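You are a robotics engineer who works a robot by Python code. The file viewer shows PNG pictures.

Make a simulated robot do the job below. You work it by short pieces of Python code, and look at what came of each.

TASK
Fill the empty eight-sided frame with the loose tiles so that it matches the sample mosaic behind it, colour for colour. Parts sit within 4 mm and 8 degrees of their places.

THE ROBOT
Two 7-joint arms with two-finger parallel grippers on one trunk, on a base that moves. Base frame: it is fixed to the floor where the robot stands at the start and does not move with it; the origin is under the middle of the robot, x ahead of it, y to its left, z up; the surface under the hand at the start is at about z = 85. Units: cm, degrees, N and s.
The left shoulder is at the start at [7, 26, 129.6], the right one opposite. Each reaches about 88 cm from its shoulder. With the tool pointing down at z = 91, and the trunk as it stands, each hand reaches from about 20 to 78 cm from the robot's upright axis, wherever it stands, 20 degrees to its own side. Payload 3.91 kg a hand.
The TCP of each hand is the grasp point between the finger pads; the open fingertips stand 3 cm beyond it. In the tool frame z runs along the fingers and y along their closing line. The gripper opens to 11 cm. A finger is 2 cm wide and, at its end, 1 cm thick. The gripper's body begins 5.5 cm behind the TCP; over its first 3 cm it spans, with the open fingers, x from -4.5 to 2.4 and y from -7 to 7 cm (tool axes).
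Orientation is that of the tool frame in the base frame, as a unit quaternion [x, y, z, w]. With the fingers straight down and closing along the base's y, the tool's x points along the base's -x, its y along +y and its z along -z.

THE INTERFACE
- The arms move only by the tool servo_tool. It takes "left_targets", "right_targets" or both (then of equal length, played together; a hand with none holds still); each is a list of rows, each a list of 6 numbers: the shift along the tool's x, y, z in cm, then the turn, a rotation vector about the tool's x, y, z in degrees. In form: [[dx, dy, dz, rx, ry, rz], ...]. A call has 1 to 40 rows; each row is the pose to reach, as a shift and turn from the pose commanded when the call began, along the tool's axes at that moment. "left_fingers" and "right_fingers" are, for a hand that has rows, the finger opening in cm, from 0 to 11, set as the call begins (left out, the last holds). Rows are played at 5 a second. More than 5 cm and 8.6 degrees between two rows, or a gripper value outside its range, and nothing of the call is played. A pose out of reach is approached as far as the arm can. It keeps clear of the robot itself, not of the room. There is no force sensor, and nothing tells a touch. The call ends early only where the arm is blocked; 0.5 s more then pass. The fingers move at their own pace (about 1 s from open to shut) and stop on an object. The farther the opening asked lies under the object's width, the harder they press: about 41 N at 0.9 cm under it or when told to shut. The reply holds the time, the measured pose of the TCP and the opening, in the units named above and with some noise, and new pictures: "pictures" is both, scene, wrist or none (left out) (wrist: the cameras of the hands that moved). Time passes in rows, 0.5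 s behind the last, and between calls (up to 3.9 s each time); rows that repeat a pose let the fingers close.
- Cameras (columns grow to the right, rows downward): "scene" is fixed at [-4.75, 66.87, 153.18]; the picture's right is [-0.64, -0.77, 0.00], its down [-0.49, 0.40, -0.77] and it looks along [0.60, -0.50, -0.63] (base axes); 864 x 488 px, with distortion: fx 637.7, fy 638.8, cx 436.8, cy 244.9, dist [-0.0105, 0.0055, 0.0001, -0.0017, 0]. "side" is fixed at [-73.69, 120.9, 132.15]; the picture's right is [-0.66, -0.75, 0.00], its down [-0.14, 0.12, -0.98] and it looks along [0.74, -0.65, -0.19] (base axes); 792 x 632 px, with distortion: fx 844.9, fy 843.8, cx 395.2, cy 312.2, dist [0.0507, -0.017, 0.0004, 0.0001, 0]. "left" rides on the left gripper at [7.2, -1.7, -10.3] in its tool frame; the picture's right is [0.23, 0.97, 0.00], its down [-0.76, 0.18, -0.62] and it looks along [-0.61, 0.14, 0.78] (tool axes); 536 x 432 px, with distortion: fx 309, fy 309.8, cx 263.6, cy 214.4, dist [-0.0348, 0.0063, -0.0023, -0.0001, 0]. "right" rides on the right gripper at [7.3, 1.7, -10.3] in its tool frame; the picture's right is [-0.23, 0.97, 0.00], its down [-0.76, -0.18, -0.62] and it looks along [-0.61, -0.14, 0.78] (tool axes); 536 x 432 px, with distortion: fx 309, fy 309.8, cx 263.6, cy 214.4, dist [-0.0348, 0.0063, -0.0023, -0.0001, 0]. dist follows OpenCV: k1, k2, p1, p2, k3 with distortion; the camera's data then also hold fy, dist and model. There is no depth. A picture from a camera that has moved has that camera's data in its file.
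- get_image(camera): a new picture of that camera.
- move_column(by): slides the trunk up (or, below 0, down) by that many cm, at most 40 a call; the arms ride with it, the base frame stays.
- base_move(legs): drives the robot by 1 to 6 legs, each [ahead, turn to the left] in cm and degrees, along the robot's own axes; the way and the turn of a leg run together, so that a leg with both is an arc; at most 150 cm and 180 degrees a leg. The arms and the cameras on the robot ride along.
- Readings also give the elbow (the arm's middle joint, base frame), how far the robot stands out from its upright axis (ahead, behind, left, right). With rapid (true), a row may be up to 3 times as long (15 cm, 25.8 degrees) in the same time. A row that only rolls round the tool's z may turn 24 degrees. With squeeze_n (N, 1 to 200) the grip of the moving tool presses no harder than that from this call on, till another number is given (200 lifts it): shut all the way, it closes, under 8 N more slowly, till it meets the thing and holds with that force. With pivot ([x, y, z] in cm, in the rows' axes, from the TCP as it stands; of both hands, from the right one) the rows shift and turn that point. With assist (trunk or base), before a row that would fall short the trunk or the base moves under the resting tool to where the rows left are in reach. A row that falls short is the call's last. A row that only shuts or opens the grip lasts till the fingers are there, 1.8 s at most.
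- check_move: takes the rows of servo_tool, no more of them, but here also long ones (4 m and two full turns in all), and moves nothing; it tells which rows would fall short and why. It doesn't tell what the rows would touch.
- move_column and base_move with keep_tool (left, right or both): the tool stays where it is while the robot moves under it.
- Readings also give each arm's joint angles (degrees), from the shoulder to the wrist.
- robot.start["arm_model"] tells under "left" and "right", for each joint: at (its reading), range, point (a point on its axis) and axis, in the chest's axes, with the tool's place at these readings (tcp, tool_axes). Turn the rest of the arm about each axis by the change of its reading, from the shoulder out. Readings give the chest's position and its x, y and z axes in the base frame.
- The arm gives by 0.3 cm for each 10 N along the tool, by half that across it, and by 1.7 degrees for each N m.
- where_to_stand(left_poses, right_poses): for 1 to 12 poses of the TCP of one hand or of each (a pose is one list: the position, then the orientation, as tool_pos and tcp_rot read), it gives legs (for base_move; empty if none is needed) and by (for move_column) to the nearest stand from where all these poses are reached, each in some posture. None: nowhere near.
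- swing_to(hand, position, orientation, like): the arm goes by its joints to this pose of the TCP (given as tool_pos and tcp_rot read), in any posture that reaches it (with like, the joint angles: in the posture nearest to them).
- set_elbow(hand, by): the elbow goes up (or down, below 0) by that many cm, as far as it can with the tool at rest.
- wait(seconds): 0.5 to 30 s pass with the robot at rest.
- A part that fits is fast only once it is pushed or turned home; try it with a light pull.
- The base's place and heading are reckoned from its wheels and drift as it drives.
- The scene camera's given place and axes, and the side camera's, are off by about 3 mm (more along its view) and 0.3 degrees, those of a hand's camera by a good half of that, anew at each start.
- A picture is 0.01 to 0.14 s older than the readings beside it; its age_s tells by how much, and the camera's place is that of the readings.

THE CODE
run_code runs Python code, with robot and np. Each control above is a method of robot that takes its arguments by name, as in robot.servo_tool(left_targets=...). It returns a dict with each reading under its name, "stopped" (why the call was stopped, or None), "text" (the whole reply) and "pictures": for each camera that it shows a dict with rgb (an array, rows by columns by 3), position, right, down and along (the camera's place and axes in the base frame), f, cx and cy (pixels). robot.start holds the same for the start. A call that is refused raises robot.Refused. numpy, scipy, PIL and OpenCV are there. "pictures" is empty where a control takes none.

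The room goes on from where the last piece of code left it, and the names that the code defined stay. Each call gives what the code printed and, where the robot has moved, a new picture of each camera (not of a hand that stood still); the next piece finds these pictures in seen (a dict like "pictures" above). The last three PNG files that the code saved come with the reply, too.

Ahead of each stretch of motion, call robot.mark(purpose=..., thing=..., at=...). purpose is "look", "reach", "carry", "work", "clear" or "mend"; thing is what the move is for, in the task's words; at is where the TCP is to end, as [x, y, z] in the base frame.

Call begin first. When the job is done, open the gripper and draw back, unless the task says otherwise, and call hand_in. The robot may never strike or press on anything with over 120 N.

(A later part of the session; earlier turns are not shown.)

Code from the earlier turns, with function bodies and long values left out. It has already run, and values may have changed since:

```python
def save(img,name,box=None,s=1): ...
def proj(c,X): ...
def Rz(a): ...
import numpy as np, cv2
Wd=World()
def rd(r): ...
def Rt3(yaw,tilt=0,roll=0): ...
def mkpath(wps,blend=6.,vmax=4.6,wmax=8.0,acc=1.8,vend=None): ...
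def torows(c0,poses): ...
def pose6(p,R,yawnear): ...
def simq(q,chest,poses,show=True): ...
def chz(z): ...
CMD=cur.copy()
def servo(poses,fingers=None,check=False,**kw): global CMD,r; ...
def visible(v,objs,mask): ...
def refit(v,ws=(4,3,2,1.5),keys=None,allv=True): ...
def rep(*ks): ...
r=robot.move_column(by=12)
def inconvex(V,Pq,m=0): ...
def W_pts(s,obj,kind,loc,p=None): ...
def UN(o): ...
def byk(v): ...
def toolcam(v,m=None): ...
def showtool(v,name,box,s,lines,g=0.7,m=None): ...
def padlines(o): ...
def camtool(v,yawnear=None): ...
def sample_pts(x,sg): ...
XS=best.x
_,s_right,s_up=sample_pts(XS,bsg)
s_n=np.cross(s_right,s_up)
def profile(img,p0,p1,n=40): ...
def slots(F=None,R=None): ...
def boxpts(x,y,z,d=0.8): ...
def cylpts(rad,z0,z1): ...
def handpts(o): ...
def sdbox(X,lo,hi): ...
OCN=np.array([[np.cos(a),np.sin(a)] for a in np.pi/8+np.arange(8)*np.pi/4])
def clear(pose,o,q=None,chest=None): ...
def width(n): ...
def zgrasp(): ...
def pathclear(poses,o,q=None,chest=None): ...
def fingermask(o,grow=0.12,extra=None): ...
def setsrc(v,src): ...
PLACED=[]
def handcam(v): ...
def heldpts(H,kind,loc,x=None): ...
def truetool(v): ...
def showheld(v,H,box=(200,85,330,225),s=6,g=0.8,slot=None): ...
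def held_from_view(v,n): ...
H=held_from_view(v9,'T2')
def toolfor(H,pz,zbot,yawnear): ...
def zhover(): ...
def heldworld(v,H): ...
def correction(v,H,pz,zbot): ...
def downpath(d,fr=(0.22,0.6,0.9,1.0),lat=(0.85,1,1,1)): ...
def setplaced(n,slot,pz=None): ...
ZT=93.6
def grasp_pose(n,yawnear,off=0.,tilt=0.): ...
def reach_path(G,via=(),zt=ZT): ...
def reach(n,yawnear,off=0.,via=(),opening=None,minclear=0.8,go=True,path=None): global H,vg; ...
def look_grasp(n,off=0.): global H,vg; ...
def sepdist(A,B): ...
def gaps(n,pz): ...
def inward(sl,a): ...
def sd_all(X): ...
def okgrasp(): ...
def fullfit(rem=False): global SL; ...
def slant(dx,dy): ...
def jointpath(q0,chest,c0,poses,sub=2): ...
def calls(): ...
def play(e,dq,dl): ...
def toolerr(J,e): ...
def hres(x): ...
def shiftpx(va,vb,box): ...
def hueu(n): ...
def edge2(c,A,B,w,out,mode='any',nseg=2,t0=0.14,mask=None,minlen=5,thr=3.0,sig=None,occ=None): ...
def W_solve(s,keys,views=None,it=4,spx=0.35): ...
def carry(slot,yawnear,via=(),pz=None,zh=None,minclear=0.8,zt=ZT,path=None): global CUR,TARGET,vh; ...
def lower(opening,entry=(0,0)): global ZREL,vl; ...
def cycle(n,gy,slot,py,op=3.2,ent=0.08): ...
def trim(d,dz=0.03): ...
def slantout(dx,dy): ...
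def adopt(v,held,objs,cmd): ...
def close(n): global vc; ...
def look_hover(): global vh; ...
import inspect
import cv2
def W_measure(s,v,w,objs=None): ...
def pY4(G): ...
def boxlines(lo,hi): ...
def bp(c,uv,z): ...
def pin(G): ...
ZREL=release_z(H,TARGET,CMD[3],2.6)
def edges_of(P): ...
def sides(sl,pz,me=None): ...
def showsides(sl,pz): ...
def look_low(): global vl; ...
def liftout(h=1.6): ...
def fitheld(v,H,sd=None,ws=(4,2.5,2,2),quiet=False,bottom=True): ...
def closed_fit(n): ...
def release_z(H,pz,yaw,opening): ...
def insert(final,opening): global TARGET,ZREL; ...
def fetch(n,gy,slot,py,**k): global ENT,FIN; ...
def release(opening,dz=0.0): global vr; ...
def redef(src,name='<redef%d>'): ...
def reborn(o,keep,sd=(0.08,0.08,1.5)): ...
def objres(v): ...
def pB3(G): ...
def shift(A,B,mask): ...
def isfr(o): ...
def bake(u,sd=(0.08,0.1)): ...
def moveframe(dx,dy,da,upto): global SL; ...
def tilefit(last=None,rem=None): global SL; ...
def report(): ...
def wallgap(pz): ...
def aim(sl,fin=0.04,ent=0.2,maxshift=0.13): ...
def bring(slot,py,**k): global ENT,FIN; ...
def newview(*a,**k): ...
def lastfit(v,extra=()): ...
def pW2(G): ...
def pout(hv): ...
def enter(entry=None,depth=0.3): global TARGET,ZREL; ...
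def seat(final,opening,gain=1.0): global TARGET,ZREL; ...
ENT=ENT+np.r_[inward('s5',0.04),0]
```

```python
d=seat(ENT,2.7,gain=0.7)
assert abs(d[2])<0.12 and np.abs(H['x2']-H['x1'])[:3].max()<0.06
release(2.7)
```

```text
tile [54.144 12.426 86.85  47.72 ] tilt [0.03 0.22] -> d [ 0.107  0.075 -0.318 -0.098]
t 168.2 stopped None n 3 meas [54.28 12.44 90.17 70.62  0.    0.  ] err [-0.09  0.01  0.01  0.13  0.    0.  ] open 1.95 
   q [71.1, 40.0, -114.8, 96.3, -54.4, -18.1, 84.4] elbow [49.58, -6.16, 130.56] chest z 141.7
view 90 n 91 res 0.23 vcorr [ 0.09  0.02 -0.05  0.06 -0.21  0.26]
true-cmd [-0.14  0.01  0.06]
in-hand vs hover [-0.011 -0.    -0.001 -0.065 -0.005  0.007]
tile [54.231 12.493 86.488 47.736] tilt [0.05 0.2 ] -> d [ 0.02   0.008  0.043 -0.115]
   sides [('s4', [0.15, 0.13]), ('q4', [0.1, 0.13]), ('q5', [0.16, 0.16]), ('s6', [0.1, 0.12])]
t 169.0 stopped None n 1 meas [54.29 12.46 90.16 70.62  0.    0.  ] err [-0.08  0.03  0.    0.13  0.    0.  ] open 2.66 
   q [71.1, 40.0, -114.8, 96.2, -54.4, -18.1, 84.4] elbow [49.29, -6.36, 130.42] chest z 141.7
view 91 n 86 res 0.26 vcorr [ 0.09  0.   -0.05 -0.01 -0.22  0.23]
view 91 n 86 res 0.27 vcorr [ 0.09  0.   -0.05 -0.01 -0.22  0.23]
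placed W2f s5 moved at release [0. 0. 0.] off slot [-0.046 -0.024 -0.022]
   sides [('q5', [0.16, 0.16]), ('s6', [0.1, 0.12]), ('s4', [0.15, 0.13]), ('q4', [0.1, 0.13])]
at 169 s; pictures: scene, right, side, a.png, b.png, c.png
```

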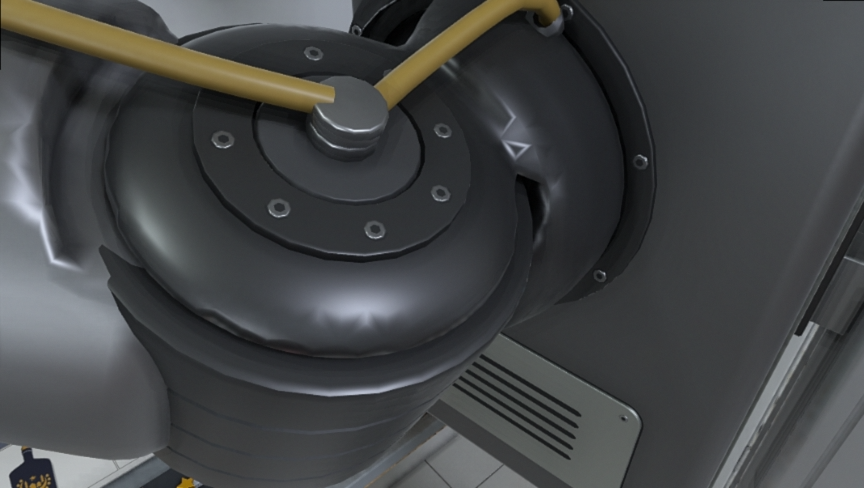

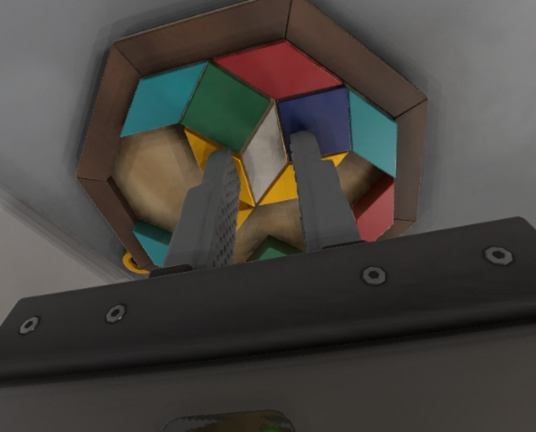

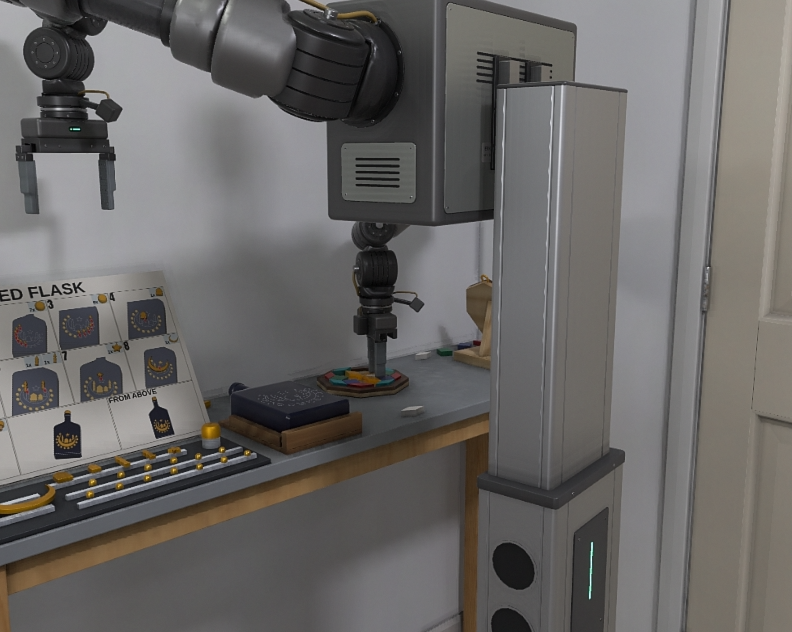

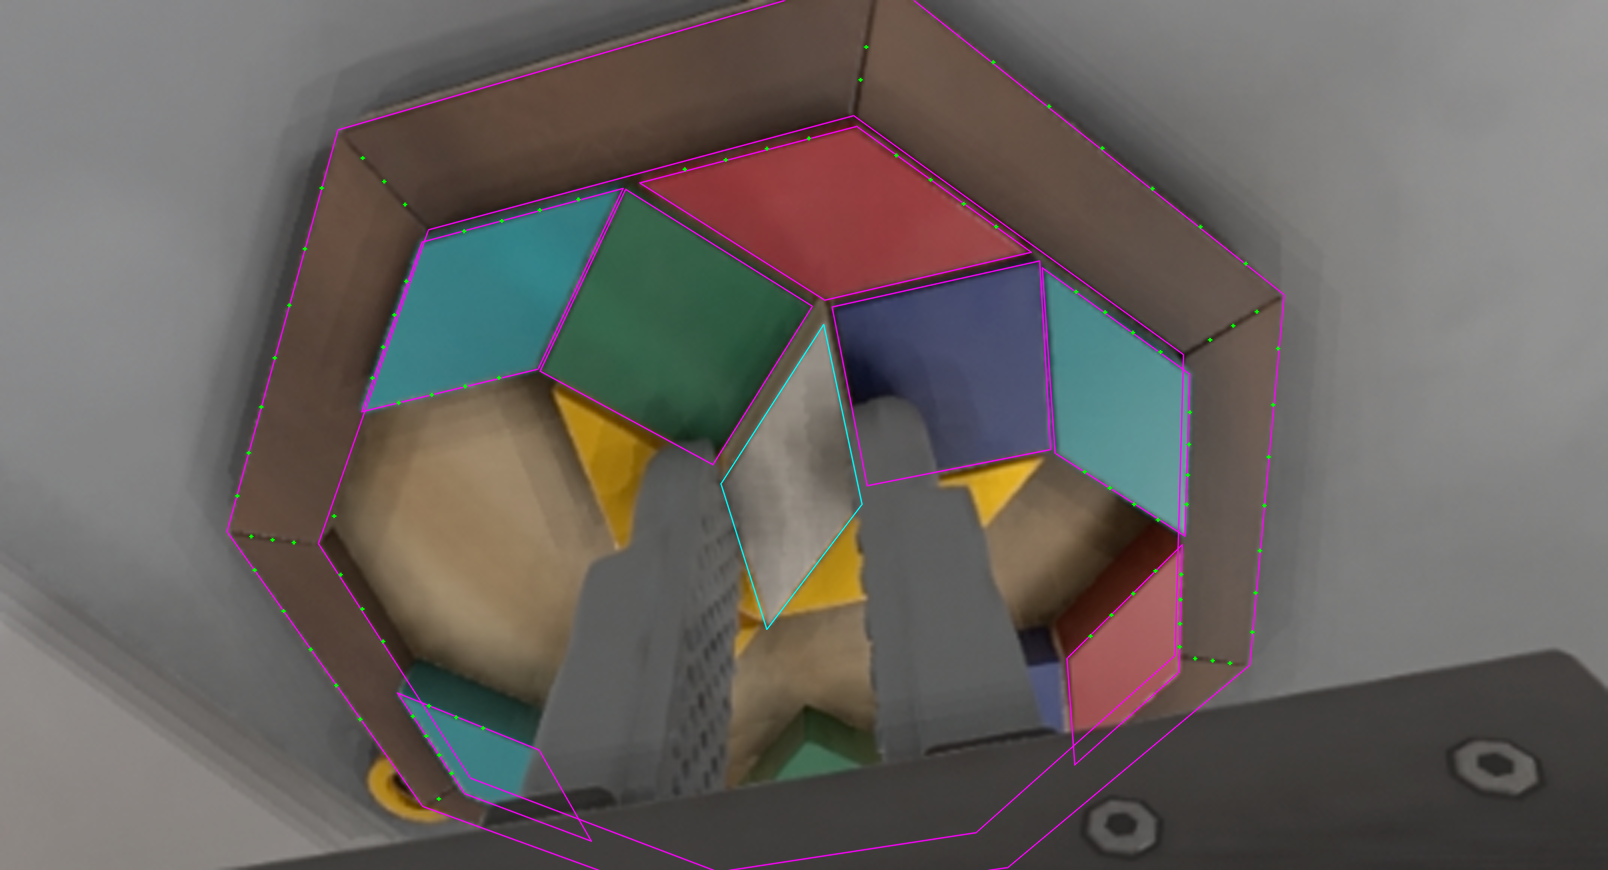

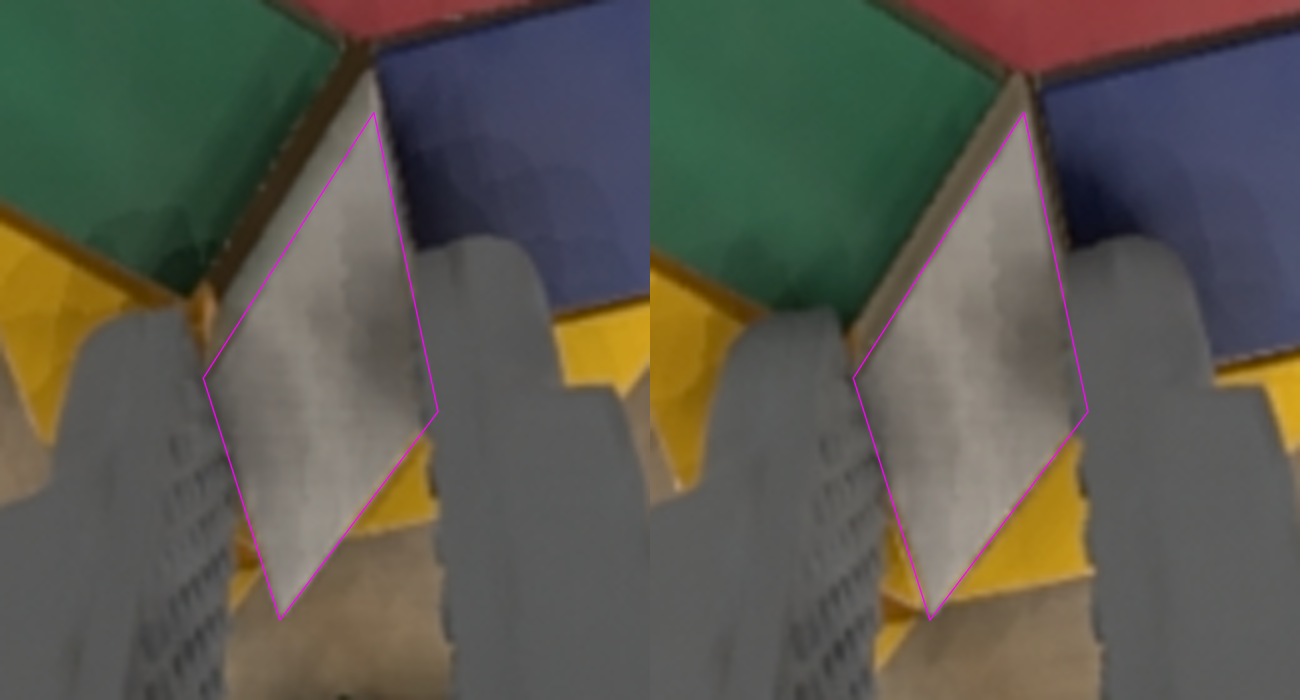

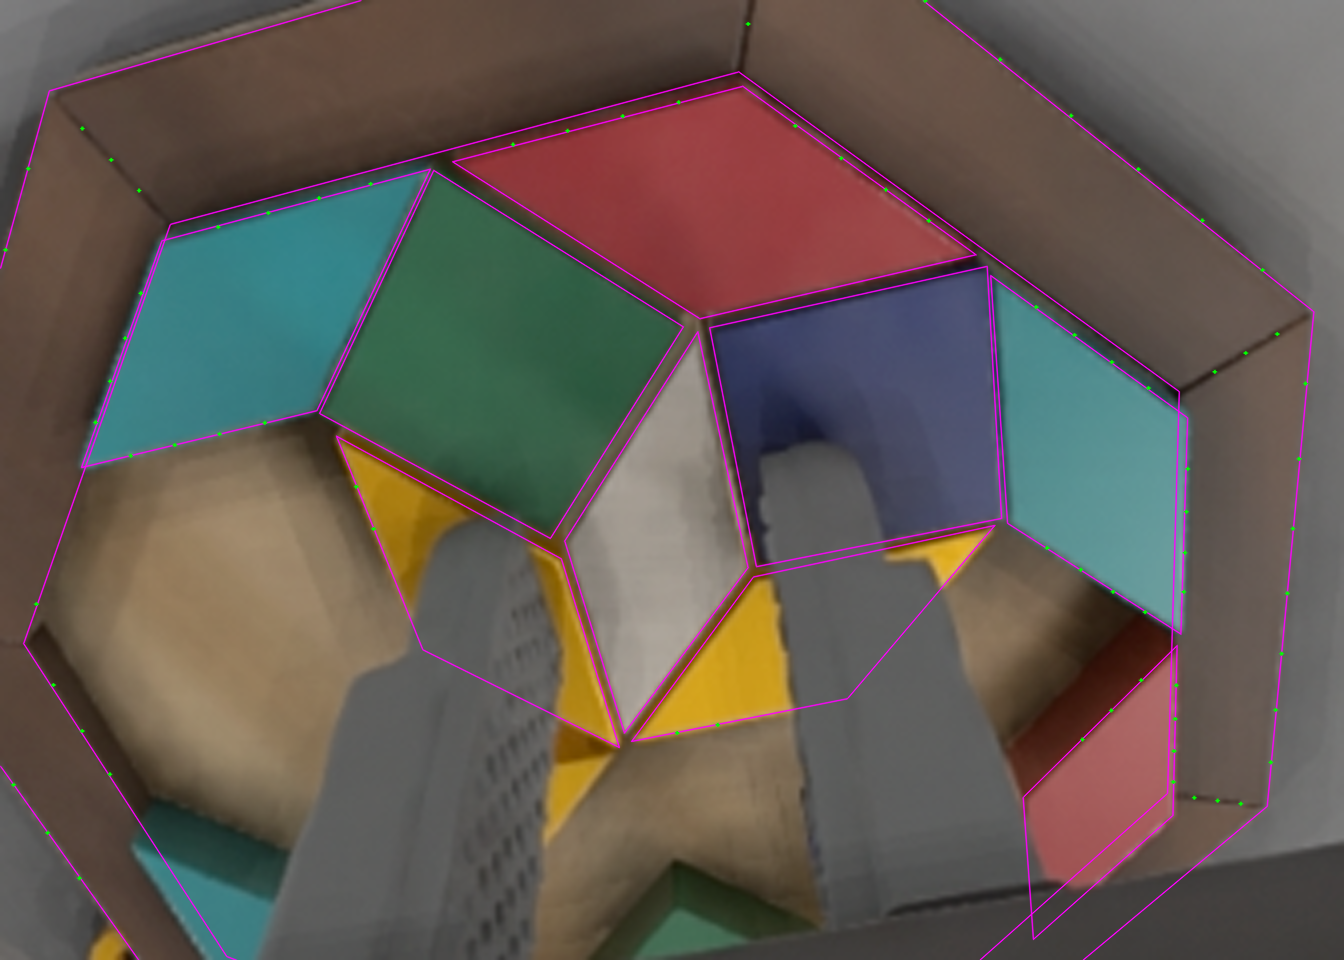

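```python
print(XS,s_right,s_up,s_n)
def octa(ap,d):
    a=np.radians(22.5+45*np.arange(8)); R_=ap/np.cos(np.pi/8); return XS[:3]+np.outer(R_*np.cos(a),s_right)+np.outer(R_*np.sin(a),s_up)+d*s_n
print(OCN.round(2))
ims=[]
for u in (Wd.views[56],Wd.views[74],Wd.views[63]):
    c=Wd.cam(u); im=cv2.resize(u['rgb'][:300],None,fx=2,fy=2,interpolation=cv2.INTER_CUBIC)
    for d_,col in((-0.45,(0,255,255)),(-2.15,(255,0,255))):
        P=octa(8.85,d_); P=np.concatenate([np.linspace(P[i],P[(i+1)%8],12) for i in range(8)]); ok=(P-c['position'])@c['along']>2
        for q_ in proj(c,P[ok]):
            if 0<q_[0]<536 and 0<q_[1]<300: cv2.circle(im,(int(q_[0]*2+.5),int(q_[1]*2+.5)),2,col,-1)
    ims.append(im)
save(np.concatenate(ims,0),'a.png')
for dx in(0,0.5,0.7,0.9):
    g=grasp_pose('G4',2); g[:2]-=(Rz(g[3])@[dx,0,0])[:2]; print(dx,clear(g,4.05))
```

```text
[ 51.4  -21.81  95.78  -0.56  27.92  -0.2 ] [ 1.   -0.01  0.  ] [0.   0.47 0.88] [-0.01 -0.88  0.47]
[[ 0.92  0.38]
 [ 0.38  0.92]
 [-0.38  0.92]
 [-0.92  0.38]
 [-0.92 -0.38]
 [-0.38 -0.92]
 [ 0.38 -0.92]
 [ 0.92 -0.38]]
0 (np.float64(0.24654256708788047), 'sample')
0.5 (np.float64(0.7126478113487362), 'sample')
0.7 (np.float64(0.89908990905308), 'sample')
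0.9 (np.float64(1.0855320067574166), 'sample')
at 169 s; pictures: a.png
```

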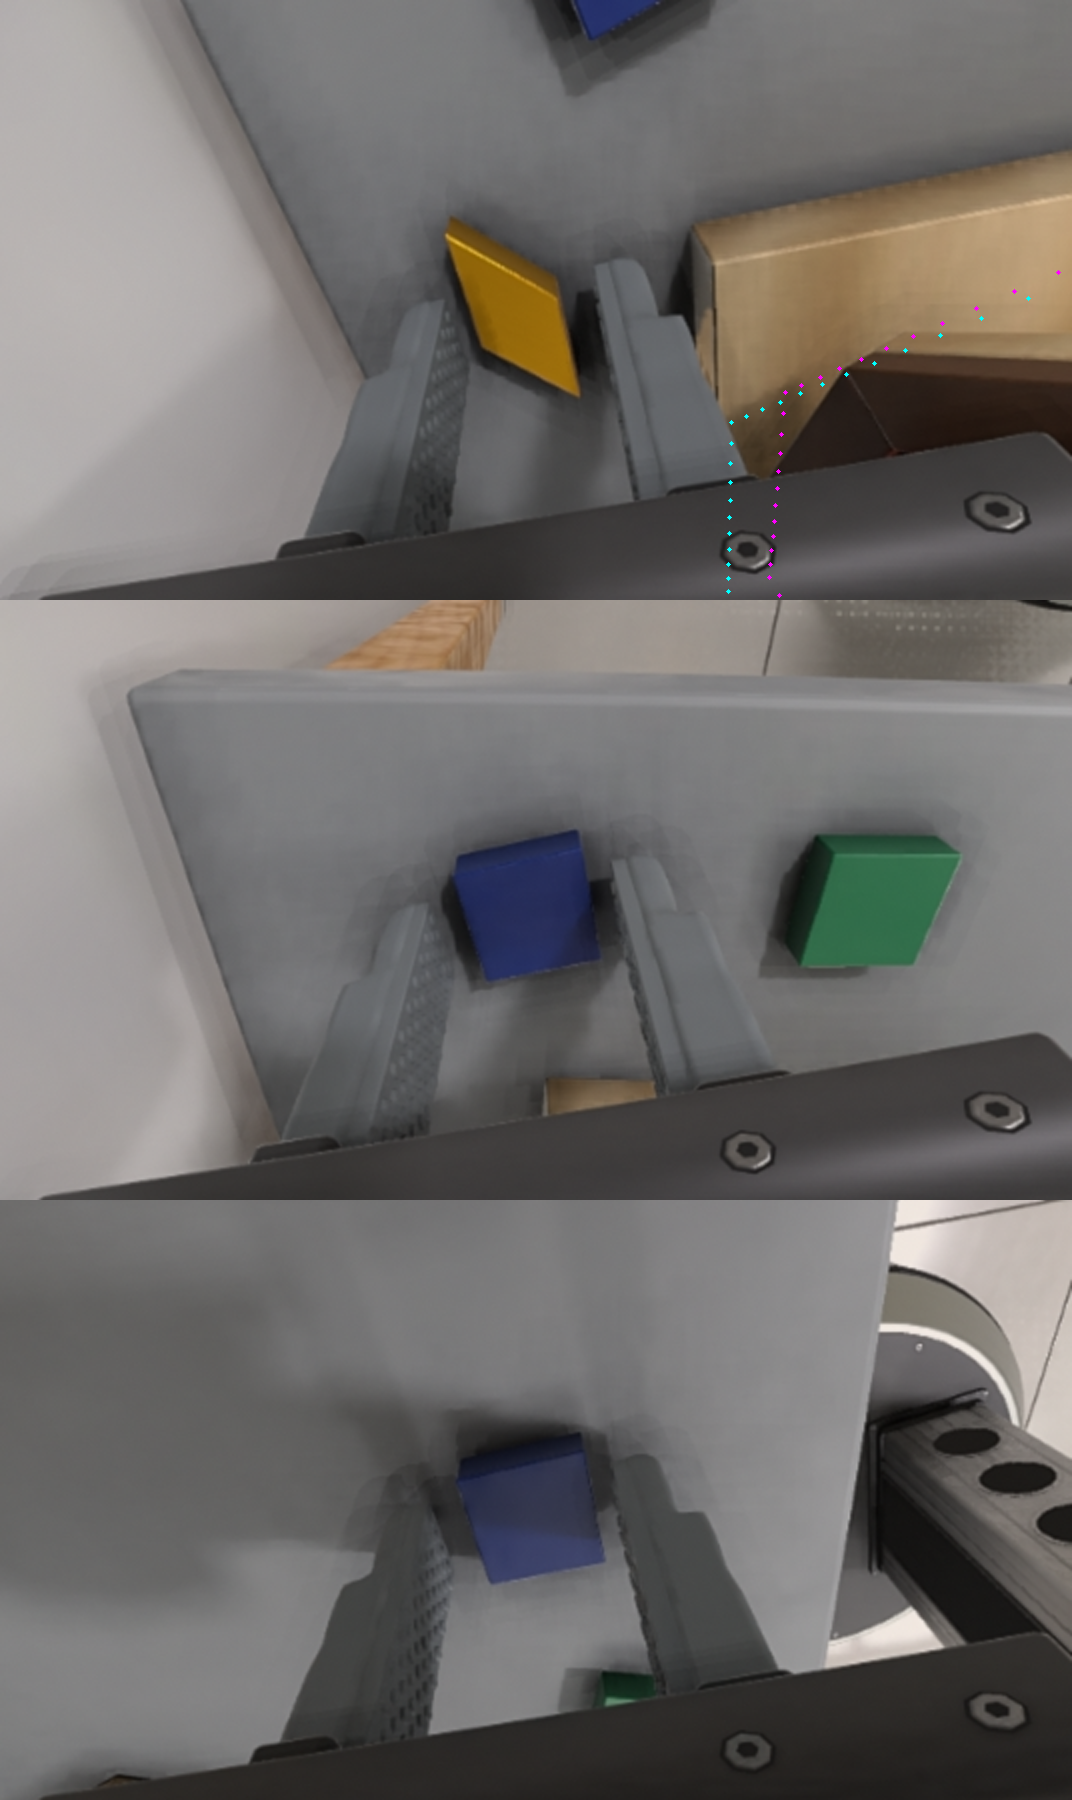

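```python
def octa(ap,d):
    a=np.radians(45*np.arange(8)); R_=ap/np.cos(np.pi/8); return XS[:3]+np.outer(R_*np.cos(a),s_right)+np.outer(R_*np.sin(a),s_up)+d*s_n
u=Wd.views[56]; c=Wd.cam(u); im=cv2.resize(u['rgb'][:300],None,fx=3,fy=3,interpolation=cv2.INTER_CUBIC)
for d_,col in((-0.45,(0,255,255)),(-2.15,(255,0,255))):
    P=octa(8.85,d_); P=np.concatenate([np.linspace(P[i],P[(i+1)%8],20) for i in range(8)]); ok=(P-c['position'])@c['along']>2
    for q_ in proj(c,P[ok]):
        if 0<q_[0]<536 and 0<q_[1]<300: cv2.circle(im,(int(q_[0]*3+1),int(q_[1]*3+1)),2,col,-1)
save(im,'a.png'); print(octa(8.85,-0.45)[3:6],octa(8.85,-2.15)[3:6])
g=grasp_pose('G4',2); g[0]-=0.8
for tl in(0,-3,3):
    g[4]=tl; print(tl,clear(g,4.05),Rt3(*g[3:]).round(2))
```

```text
[[ 44.66 -18.18 101.55]
 [ 41.82 -21.32  95.57]
 [ 44.6  -24.52  89.58]] [[ 44.67 -16.68 100.76]
 [ 41.84 -19.82  94.77]
 [ 44.61 -23.02  88.79]]
0 (np.float64(0.9870019693723453), 'sample') [[-1.   -0.04  0.  ]
 [-0.04  1.    0.  ]
 [ 0.    0.   -1.  ]]
-3 (np.float64(1.2092711408447858), 'sample') [[-1.   -0.04  0.05]
 [-0.04  1.    0.  ]
 [-0.05  0.   -1.  ]]
3 (np.float64(0.6890779413511048), 'sample') [[-1.   -0.04 -0.05]
 [-0.04  1.   -0.  ]
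 [ 0.05  0.   -1.  ]]
at 169 s; pictures: a.png
```

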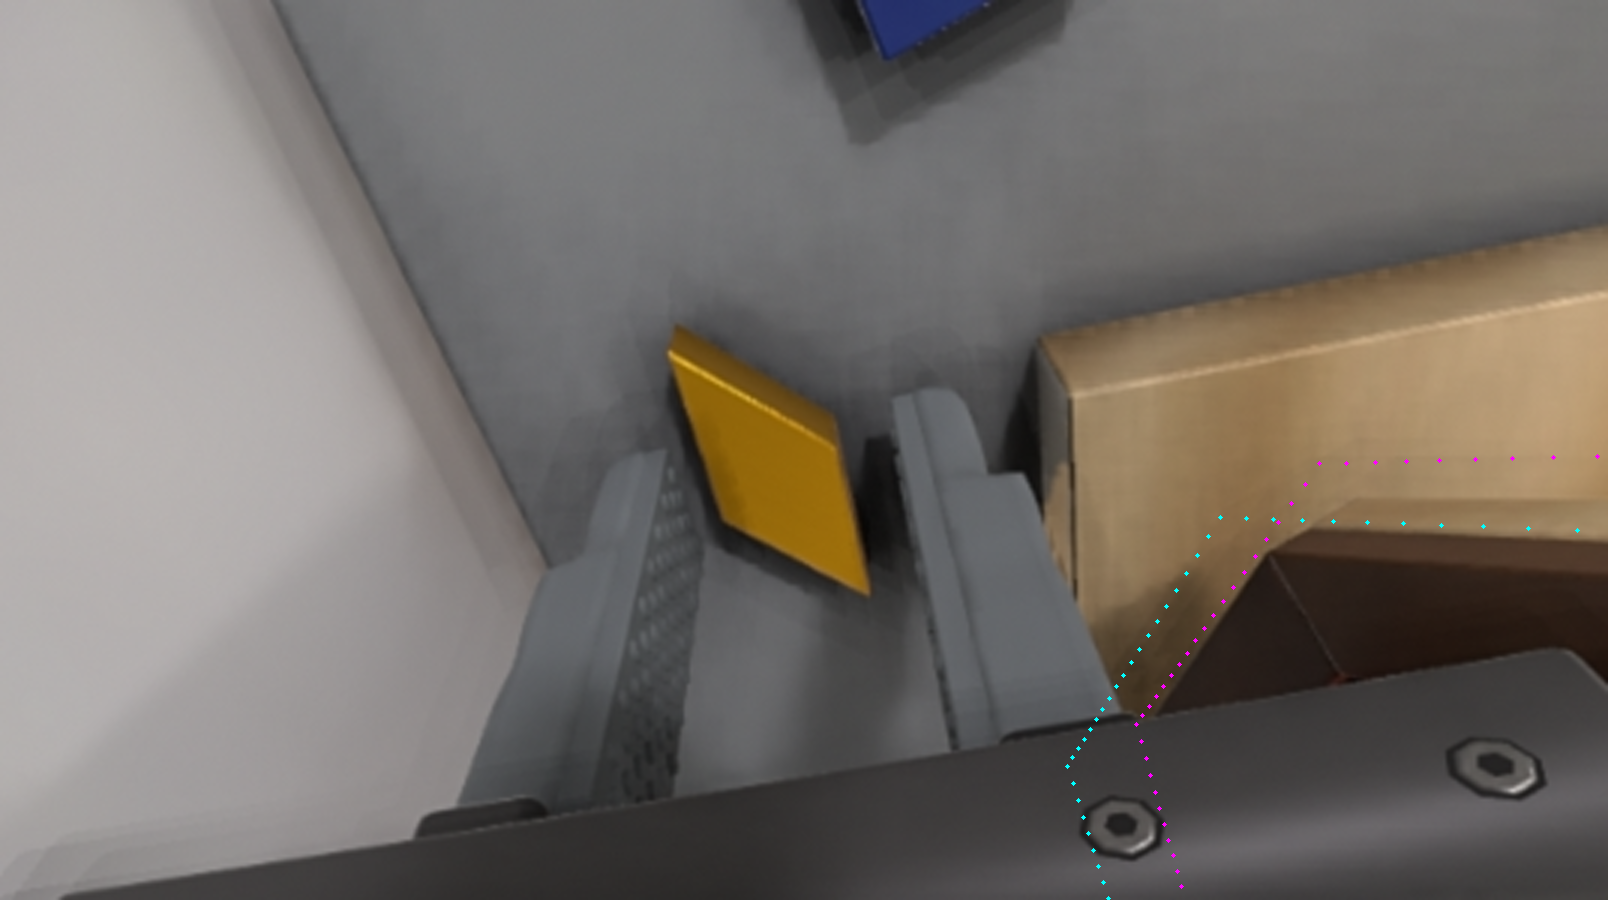

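```python
def pG4(G):
    G=G-np.r_[(Rz(G[3])@[0.6,0,0]),0,0,0]
    return mkpath([CMD,np.r_[CMD[:2],ZT,CMD[3:]],[35.6,-9,ZT,G[3]+6,0,0],np.r_[35.6,G[1],92.4,G[3:]],G+[-0.1,0,1.3,0,0,0],G],blend=[2.6,5,1.5,0.7],acc=1.7,vend=0.7)
p=reach('G4',2,go=False,path=pG4); print([round(clear(a,4.05)[0],1) for a in p])
reach('G4',2,path=pG4,minclear=0.7); assert 0.35<H['mu'][0]<0.85 and 0.2<3+H['mu'][2]<0.6
close('G4')
def pout(hv): return mkpath([CMD,CMD+[-0.1,0,1.4,0,0,0],np.r_[35.5,CMD[1]+1.0,92.6,CMD[3:]],[35.8,-10,ZT,CMD[3]+3,0,0],np.r_[hv[:2],ZT+0.5,hv[3:]],hv],blend=[0.7,1.5,5,1.2],acc=1.7,vend=0.4)
bring('q3',25,path=pout,minclear=0.7)
```

```text
rows 16 clear 0.8 sample @15 margins [96. 58. 25. 23. 26. 85. 56.] ikerr 0.00 qend [  55.   84. -122.  101.  -25.  -14.  108.]
[np.float64(10.5), np.float64(11.1), np.float64(13.3), np.float64(15.5), np.float64(13.1), np.float64(10.8), np.float64(9.6), np.float64(7.8), np.float64(6.0), np.float64(5.0), np.float64(4.5), np.float64(3.1), np.float64(2.3), np.float64(1.2), np.float64(0.8), np.float64(0.8)]
rows 16 clear 0.8 sample @15 margins [96. 58. 25. 23. 26. 85. 56.] ikerr 0.00 qend [  55.   84. -122.  101.  -25.  -14.  108.]
t 172.5 stopped None n 16 meas [ 36.53 -18.71  89.07   2.75   0.11  -0.  ] err [ 0.04 -0.02  0.17  0.26  0.11 -0.  ] open 4.08 
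   q [51.0, 84.2, -116.4, 101.5, -25.6, -14.0, 107.9] elbow [28.43, -25.78, 136.5] chest z 141.82
view 92 n 20 res 0.56 vcorr [ 0.02 -0.04  0.03  0.02  0.02  0.01]
true-cmd [0.03 0.01 0.13]
tile in hand before closing [ 0.606 -0.067 -2.758] angle 0.47 tilt [ 0.05 -0.12]
depth 0.24 NOT OK
t 173.1 stopped None n 1 meas [ 36.53 -18.74  89.05   2.29   0.11  -0.  ] err [ 0.04 -0.05  0.15 -0.2   0.11 -0.  ] open 2.85 
   q [50.9, 84.2, -116.4, 101.4, -25.5, -14.0, 108.4] elbow [28.43, -25.78, 136.5] chest z 141.82
settle while closing [0. 0. 0.] n 0 [] read dz -0.02
size says -0.08
mu [ 0.606  0.012 -2.778  0.     0.    -0.12 ]
held [ 0.627  0.012 -2.788  0.024 -0.003 -0.011] n 23 rms 0.92
rows 17 clear 0.8 sample @0 margins [101.  58.  31.  23.  18.  84.  31.] ikerr 0.00 qend [  66.   38. -107.  103.  -63.  -25.  137.]
t 176.8 stopped None n 17 meas [50.7  16.08 91.33 25.54 -0.11  0.03] err [-0.18 -0.   -0.02  0.03 -0.11  0.03] open 2.81 
   q [69.7, 37.2, -112.1, 103.5, -59.3, -23.4, 138.7] elbow [50.33, -4.2, 129.44] chest z 141.72
view 94 n 59 res 0.36 vcorr [ 0.08  0.06  0.03  0.02 -0.19  0.25]
held [ 0.616  0.012 -2.763 -0.011  0.004 -0.154] n 23 rms 0.77
in-hand change [-0.011  0.     0.025 -0.035]
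true-cmd [-0.13  0.05 -0.01]
tile [51.317 16.415 87.44  25.203] tilt [-0.16 -0.08] -> d [ 0.127 -0.011 -1.437  0.333]
   sides [('o3', [0.04, 0.01]), ('o4', [0.1, 0.09]), ('s4', [0.16, 0.14]), None]
   sides [('s4', [0.09, 0.08]), None, ('o3', [0.09, 0.08]), ('o4', [0.2, 0.21])]
   sides [('s4', [0.09, 0.08]), None, ('o3', [0.09, 0.08]), ('o4', [0.06, 0.07])]
at 177 s; pictures: scene, right, side, a.png, b.png
```

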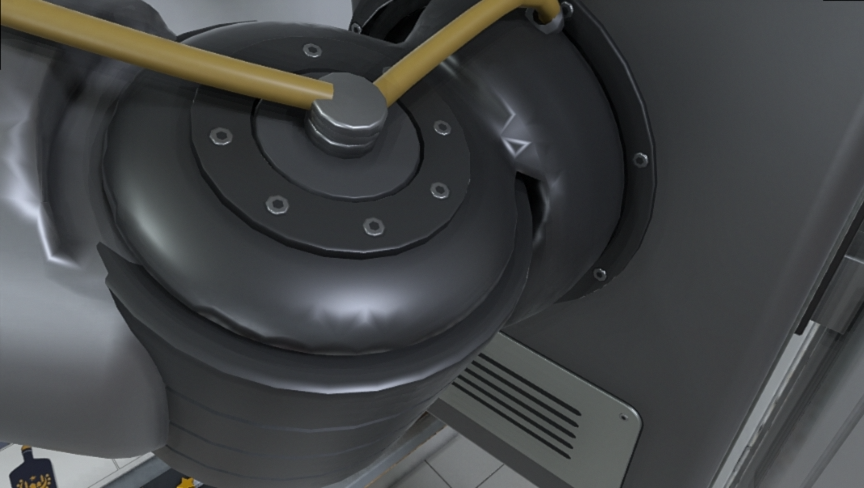

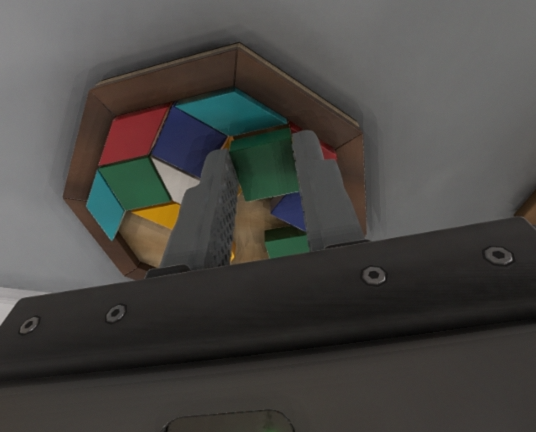

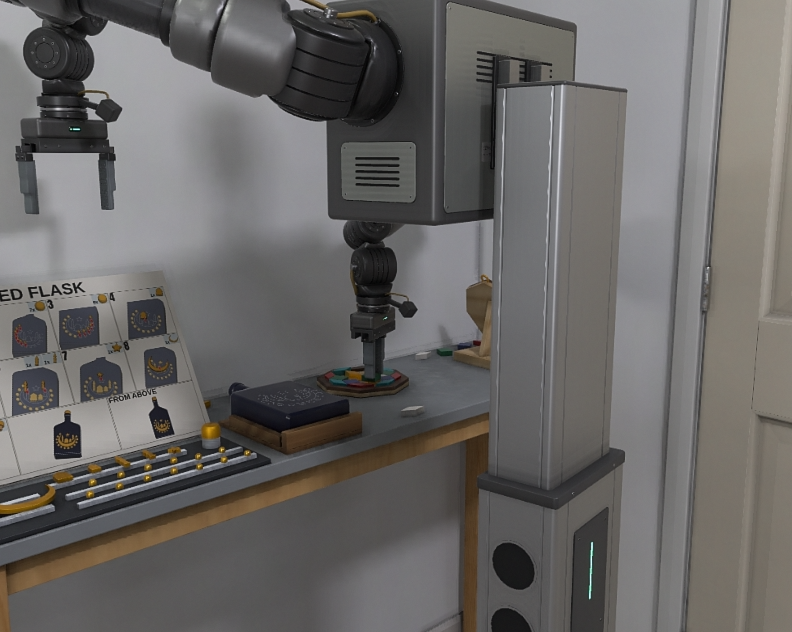

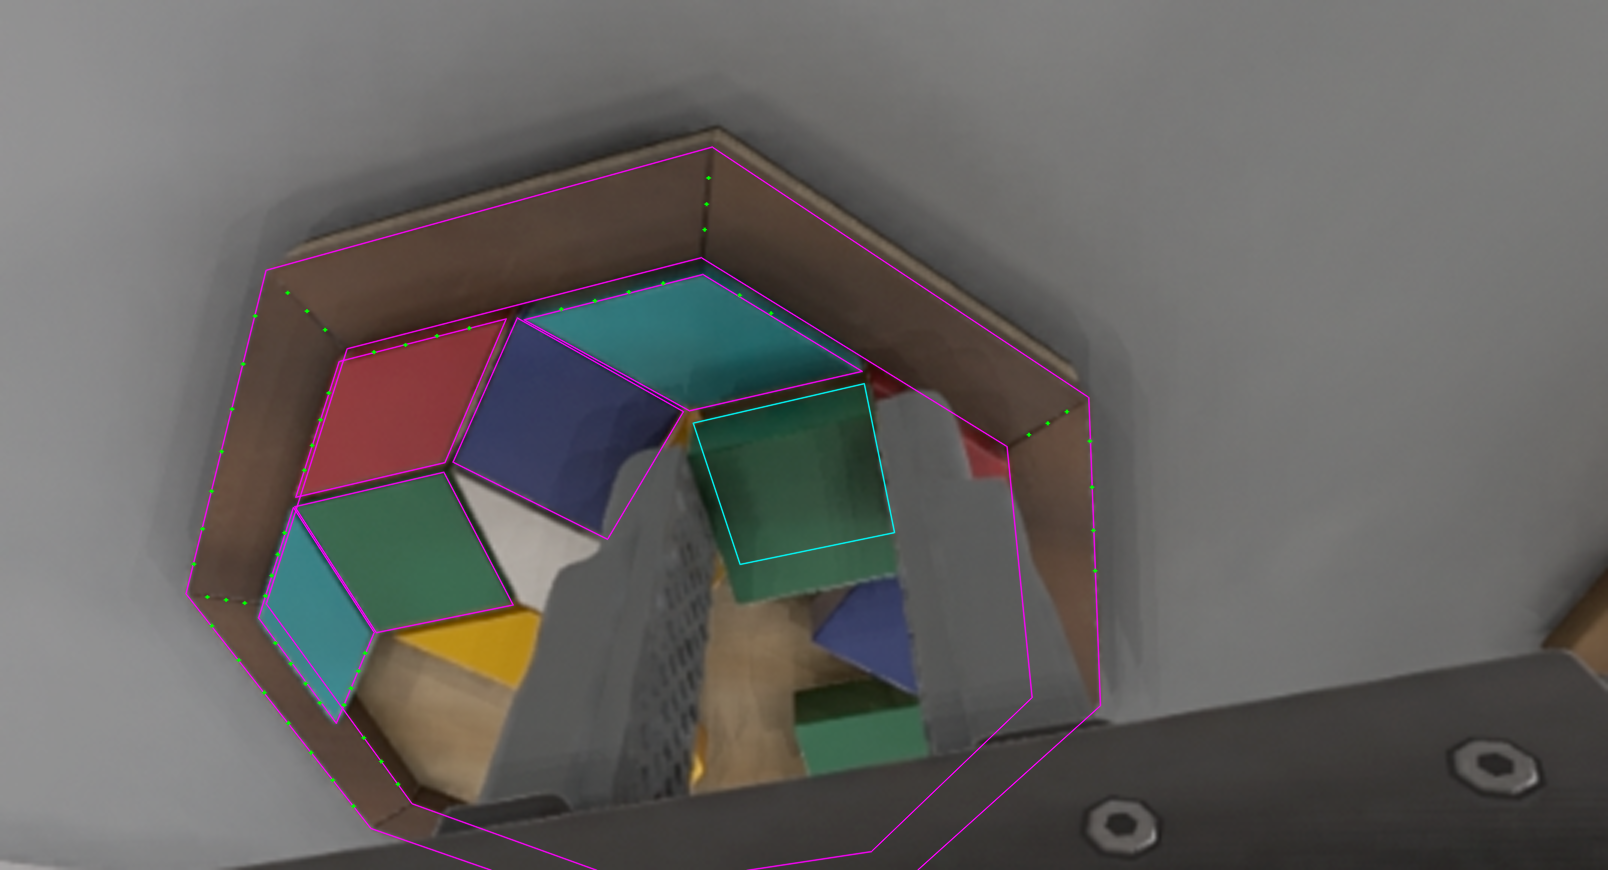

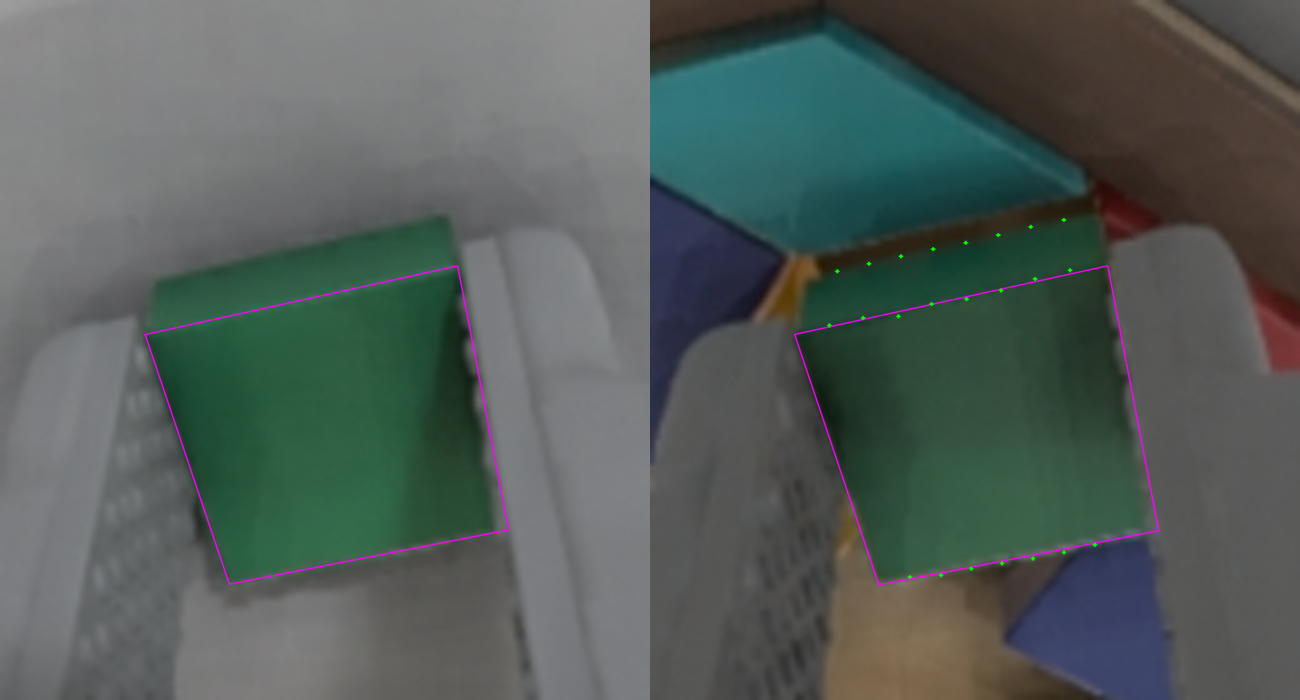

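```python
def closeup(v,boxes=((275,110,305,140),(215,120,245,150)),s=24,gain=1.8,name='b.png'):
    c=Wd.cam(v); hc=handcam(v); out=[]
    for b in boxes:
        im=cv2.resize(np.clip(v['rgb'][b[1]:b[3],b[0]:b[2]].astype(float)*gain,0,255).astype(np.uint8),None,fx=s,fy=s,interpolation=cv2.INTER_CUBIC)
        def dr(uv,col):
            uv=(uv-[b[0],b[1]]+0.5)*s
            for i in range(len(uv)):
                for t in np.linspace(0,1,40):
                    q_=uv[i]+(uv[(i+1)%len(uv)]-uv[i])*t; cv2.circle(im,(int(q_[0]),int(q_[1])),2,col,-1)
        for o in PLACED: dr(proj(c,Wd.pts(o,'t',UN(o))),(255,0,255))
        dr(proj(hc,heldpts(H,'b',UN(H['n']))),(0,255,255)); dr(proj(hc,heldpts(H,'t',UN(H['n']))),(255,255,0)); out.append(im)
    save(np.concatenate(out,1),name)
closeup(vh,boxes=((220,128,250,158),(275,115,305,145)))
```

```text
at 177 s; pictures: b.png
```

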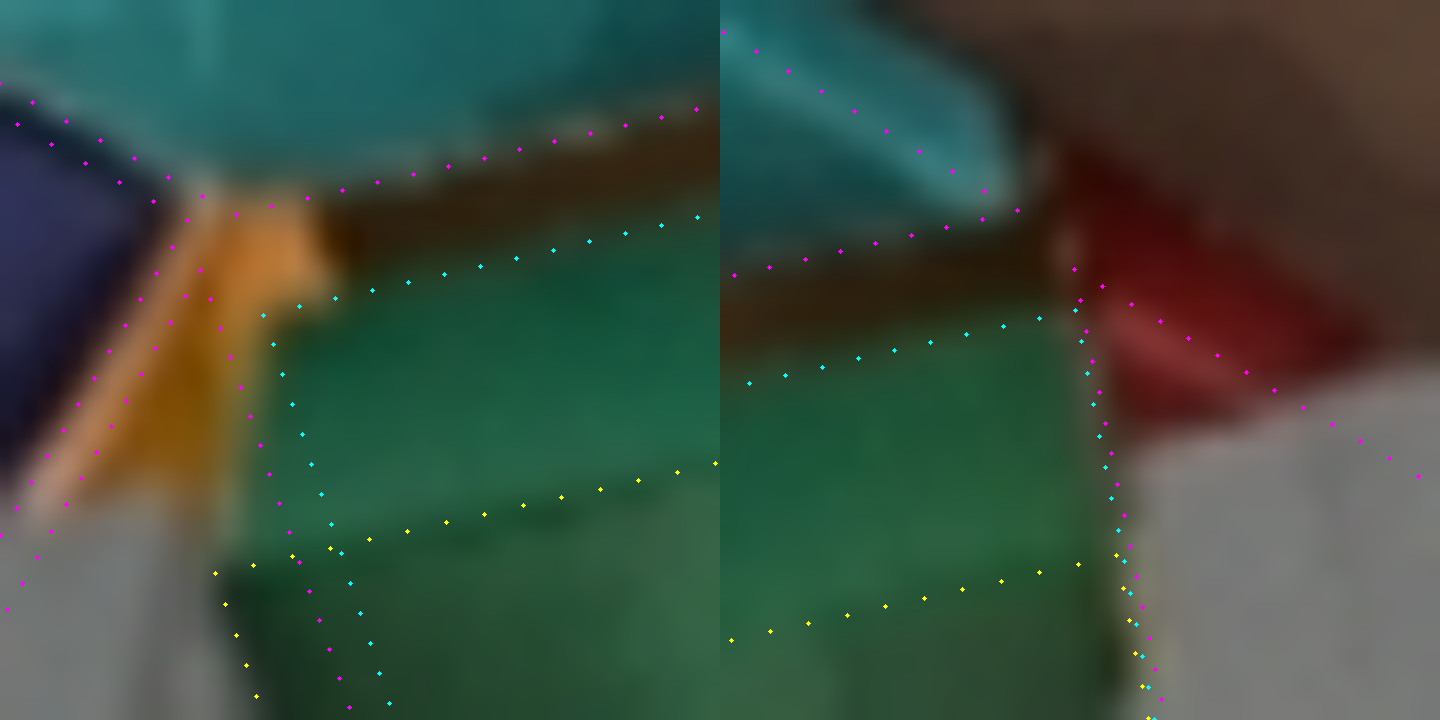

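```python
d=enter(ENT)
```

```text
tile [51.317 16.415 87.44  25.203] tilt [-0.16 -0.08] -> d [ 0.127 -0.011 -0.31   0.333]
hover err [-0.12  0.05 -0.01 -0.32] pred [-0.08  0.06  0.02 -0.25]
t 177.9 stopped None n 4 meas [50.94 16.1  90.72 25.9  -0.14 -0.09] err [-0.02  0.04  0.01  0.12 -0.14 -0.09] open 2.81 
   q [69.0, 37.0, -112.2, 102.1, -58.4, -23.4, 137.1] elbow [50.03, -4.3, 128.99] chest z 141.72
view 95 n 58 res 0.33 vcorr [ 0.04 -0.05  0.01  0.03 -0.23  0.19]
view 95 n 58 res 0.32 vcorr [ 0.04 -0.05  0.01  0.03 -0.23  0.19]
true-cmd [-0.06  0.03 -0.03]
in-hand vs hover [-0.02  -0.     0.001 -0.066  0.007  0.045]
tile [51.464 16.373 86.781 25.667] tilt [-0.13 -0.08] -> d [-0.021  0.032  0.049 -0.131]
   sides [('o3', [0.13, 0.12]), ('o4', [0.2, 0.22]), ('s4', [0.05, 0.05]), None]
at 178 s; pictures: scene, right, side, a.png, b.png
```

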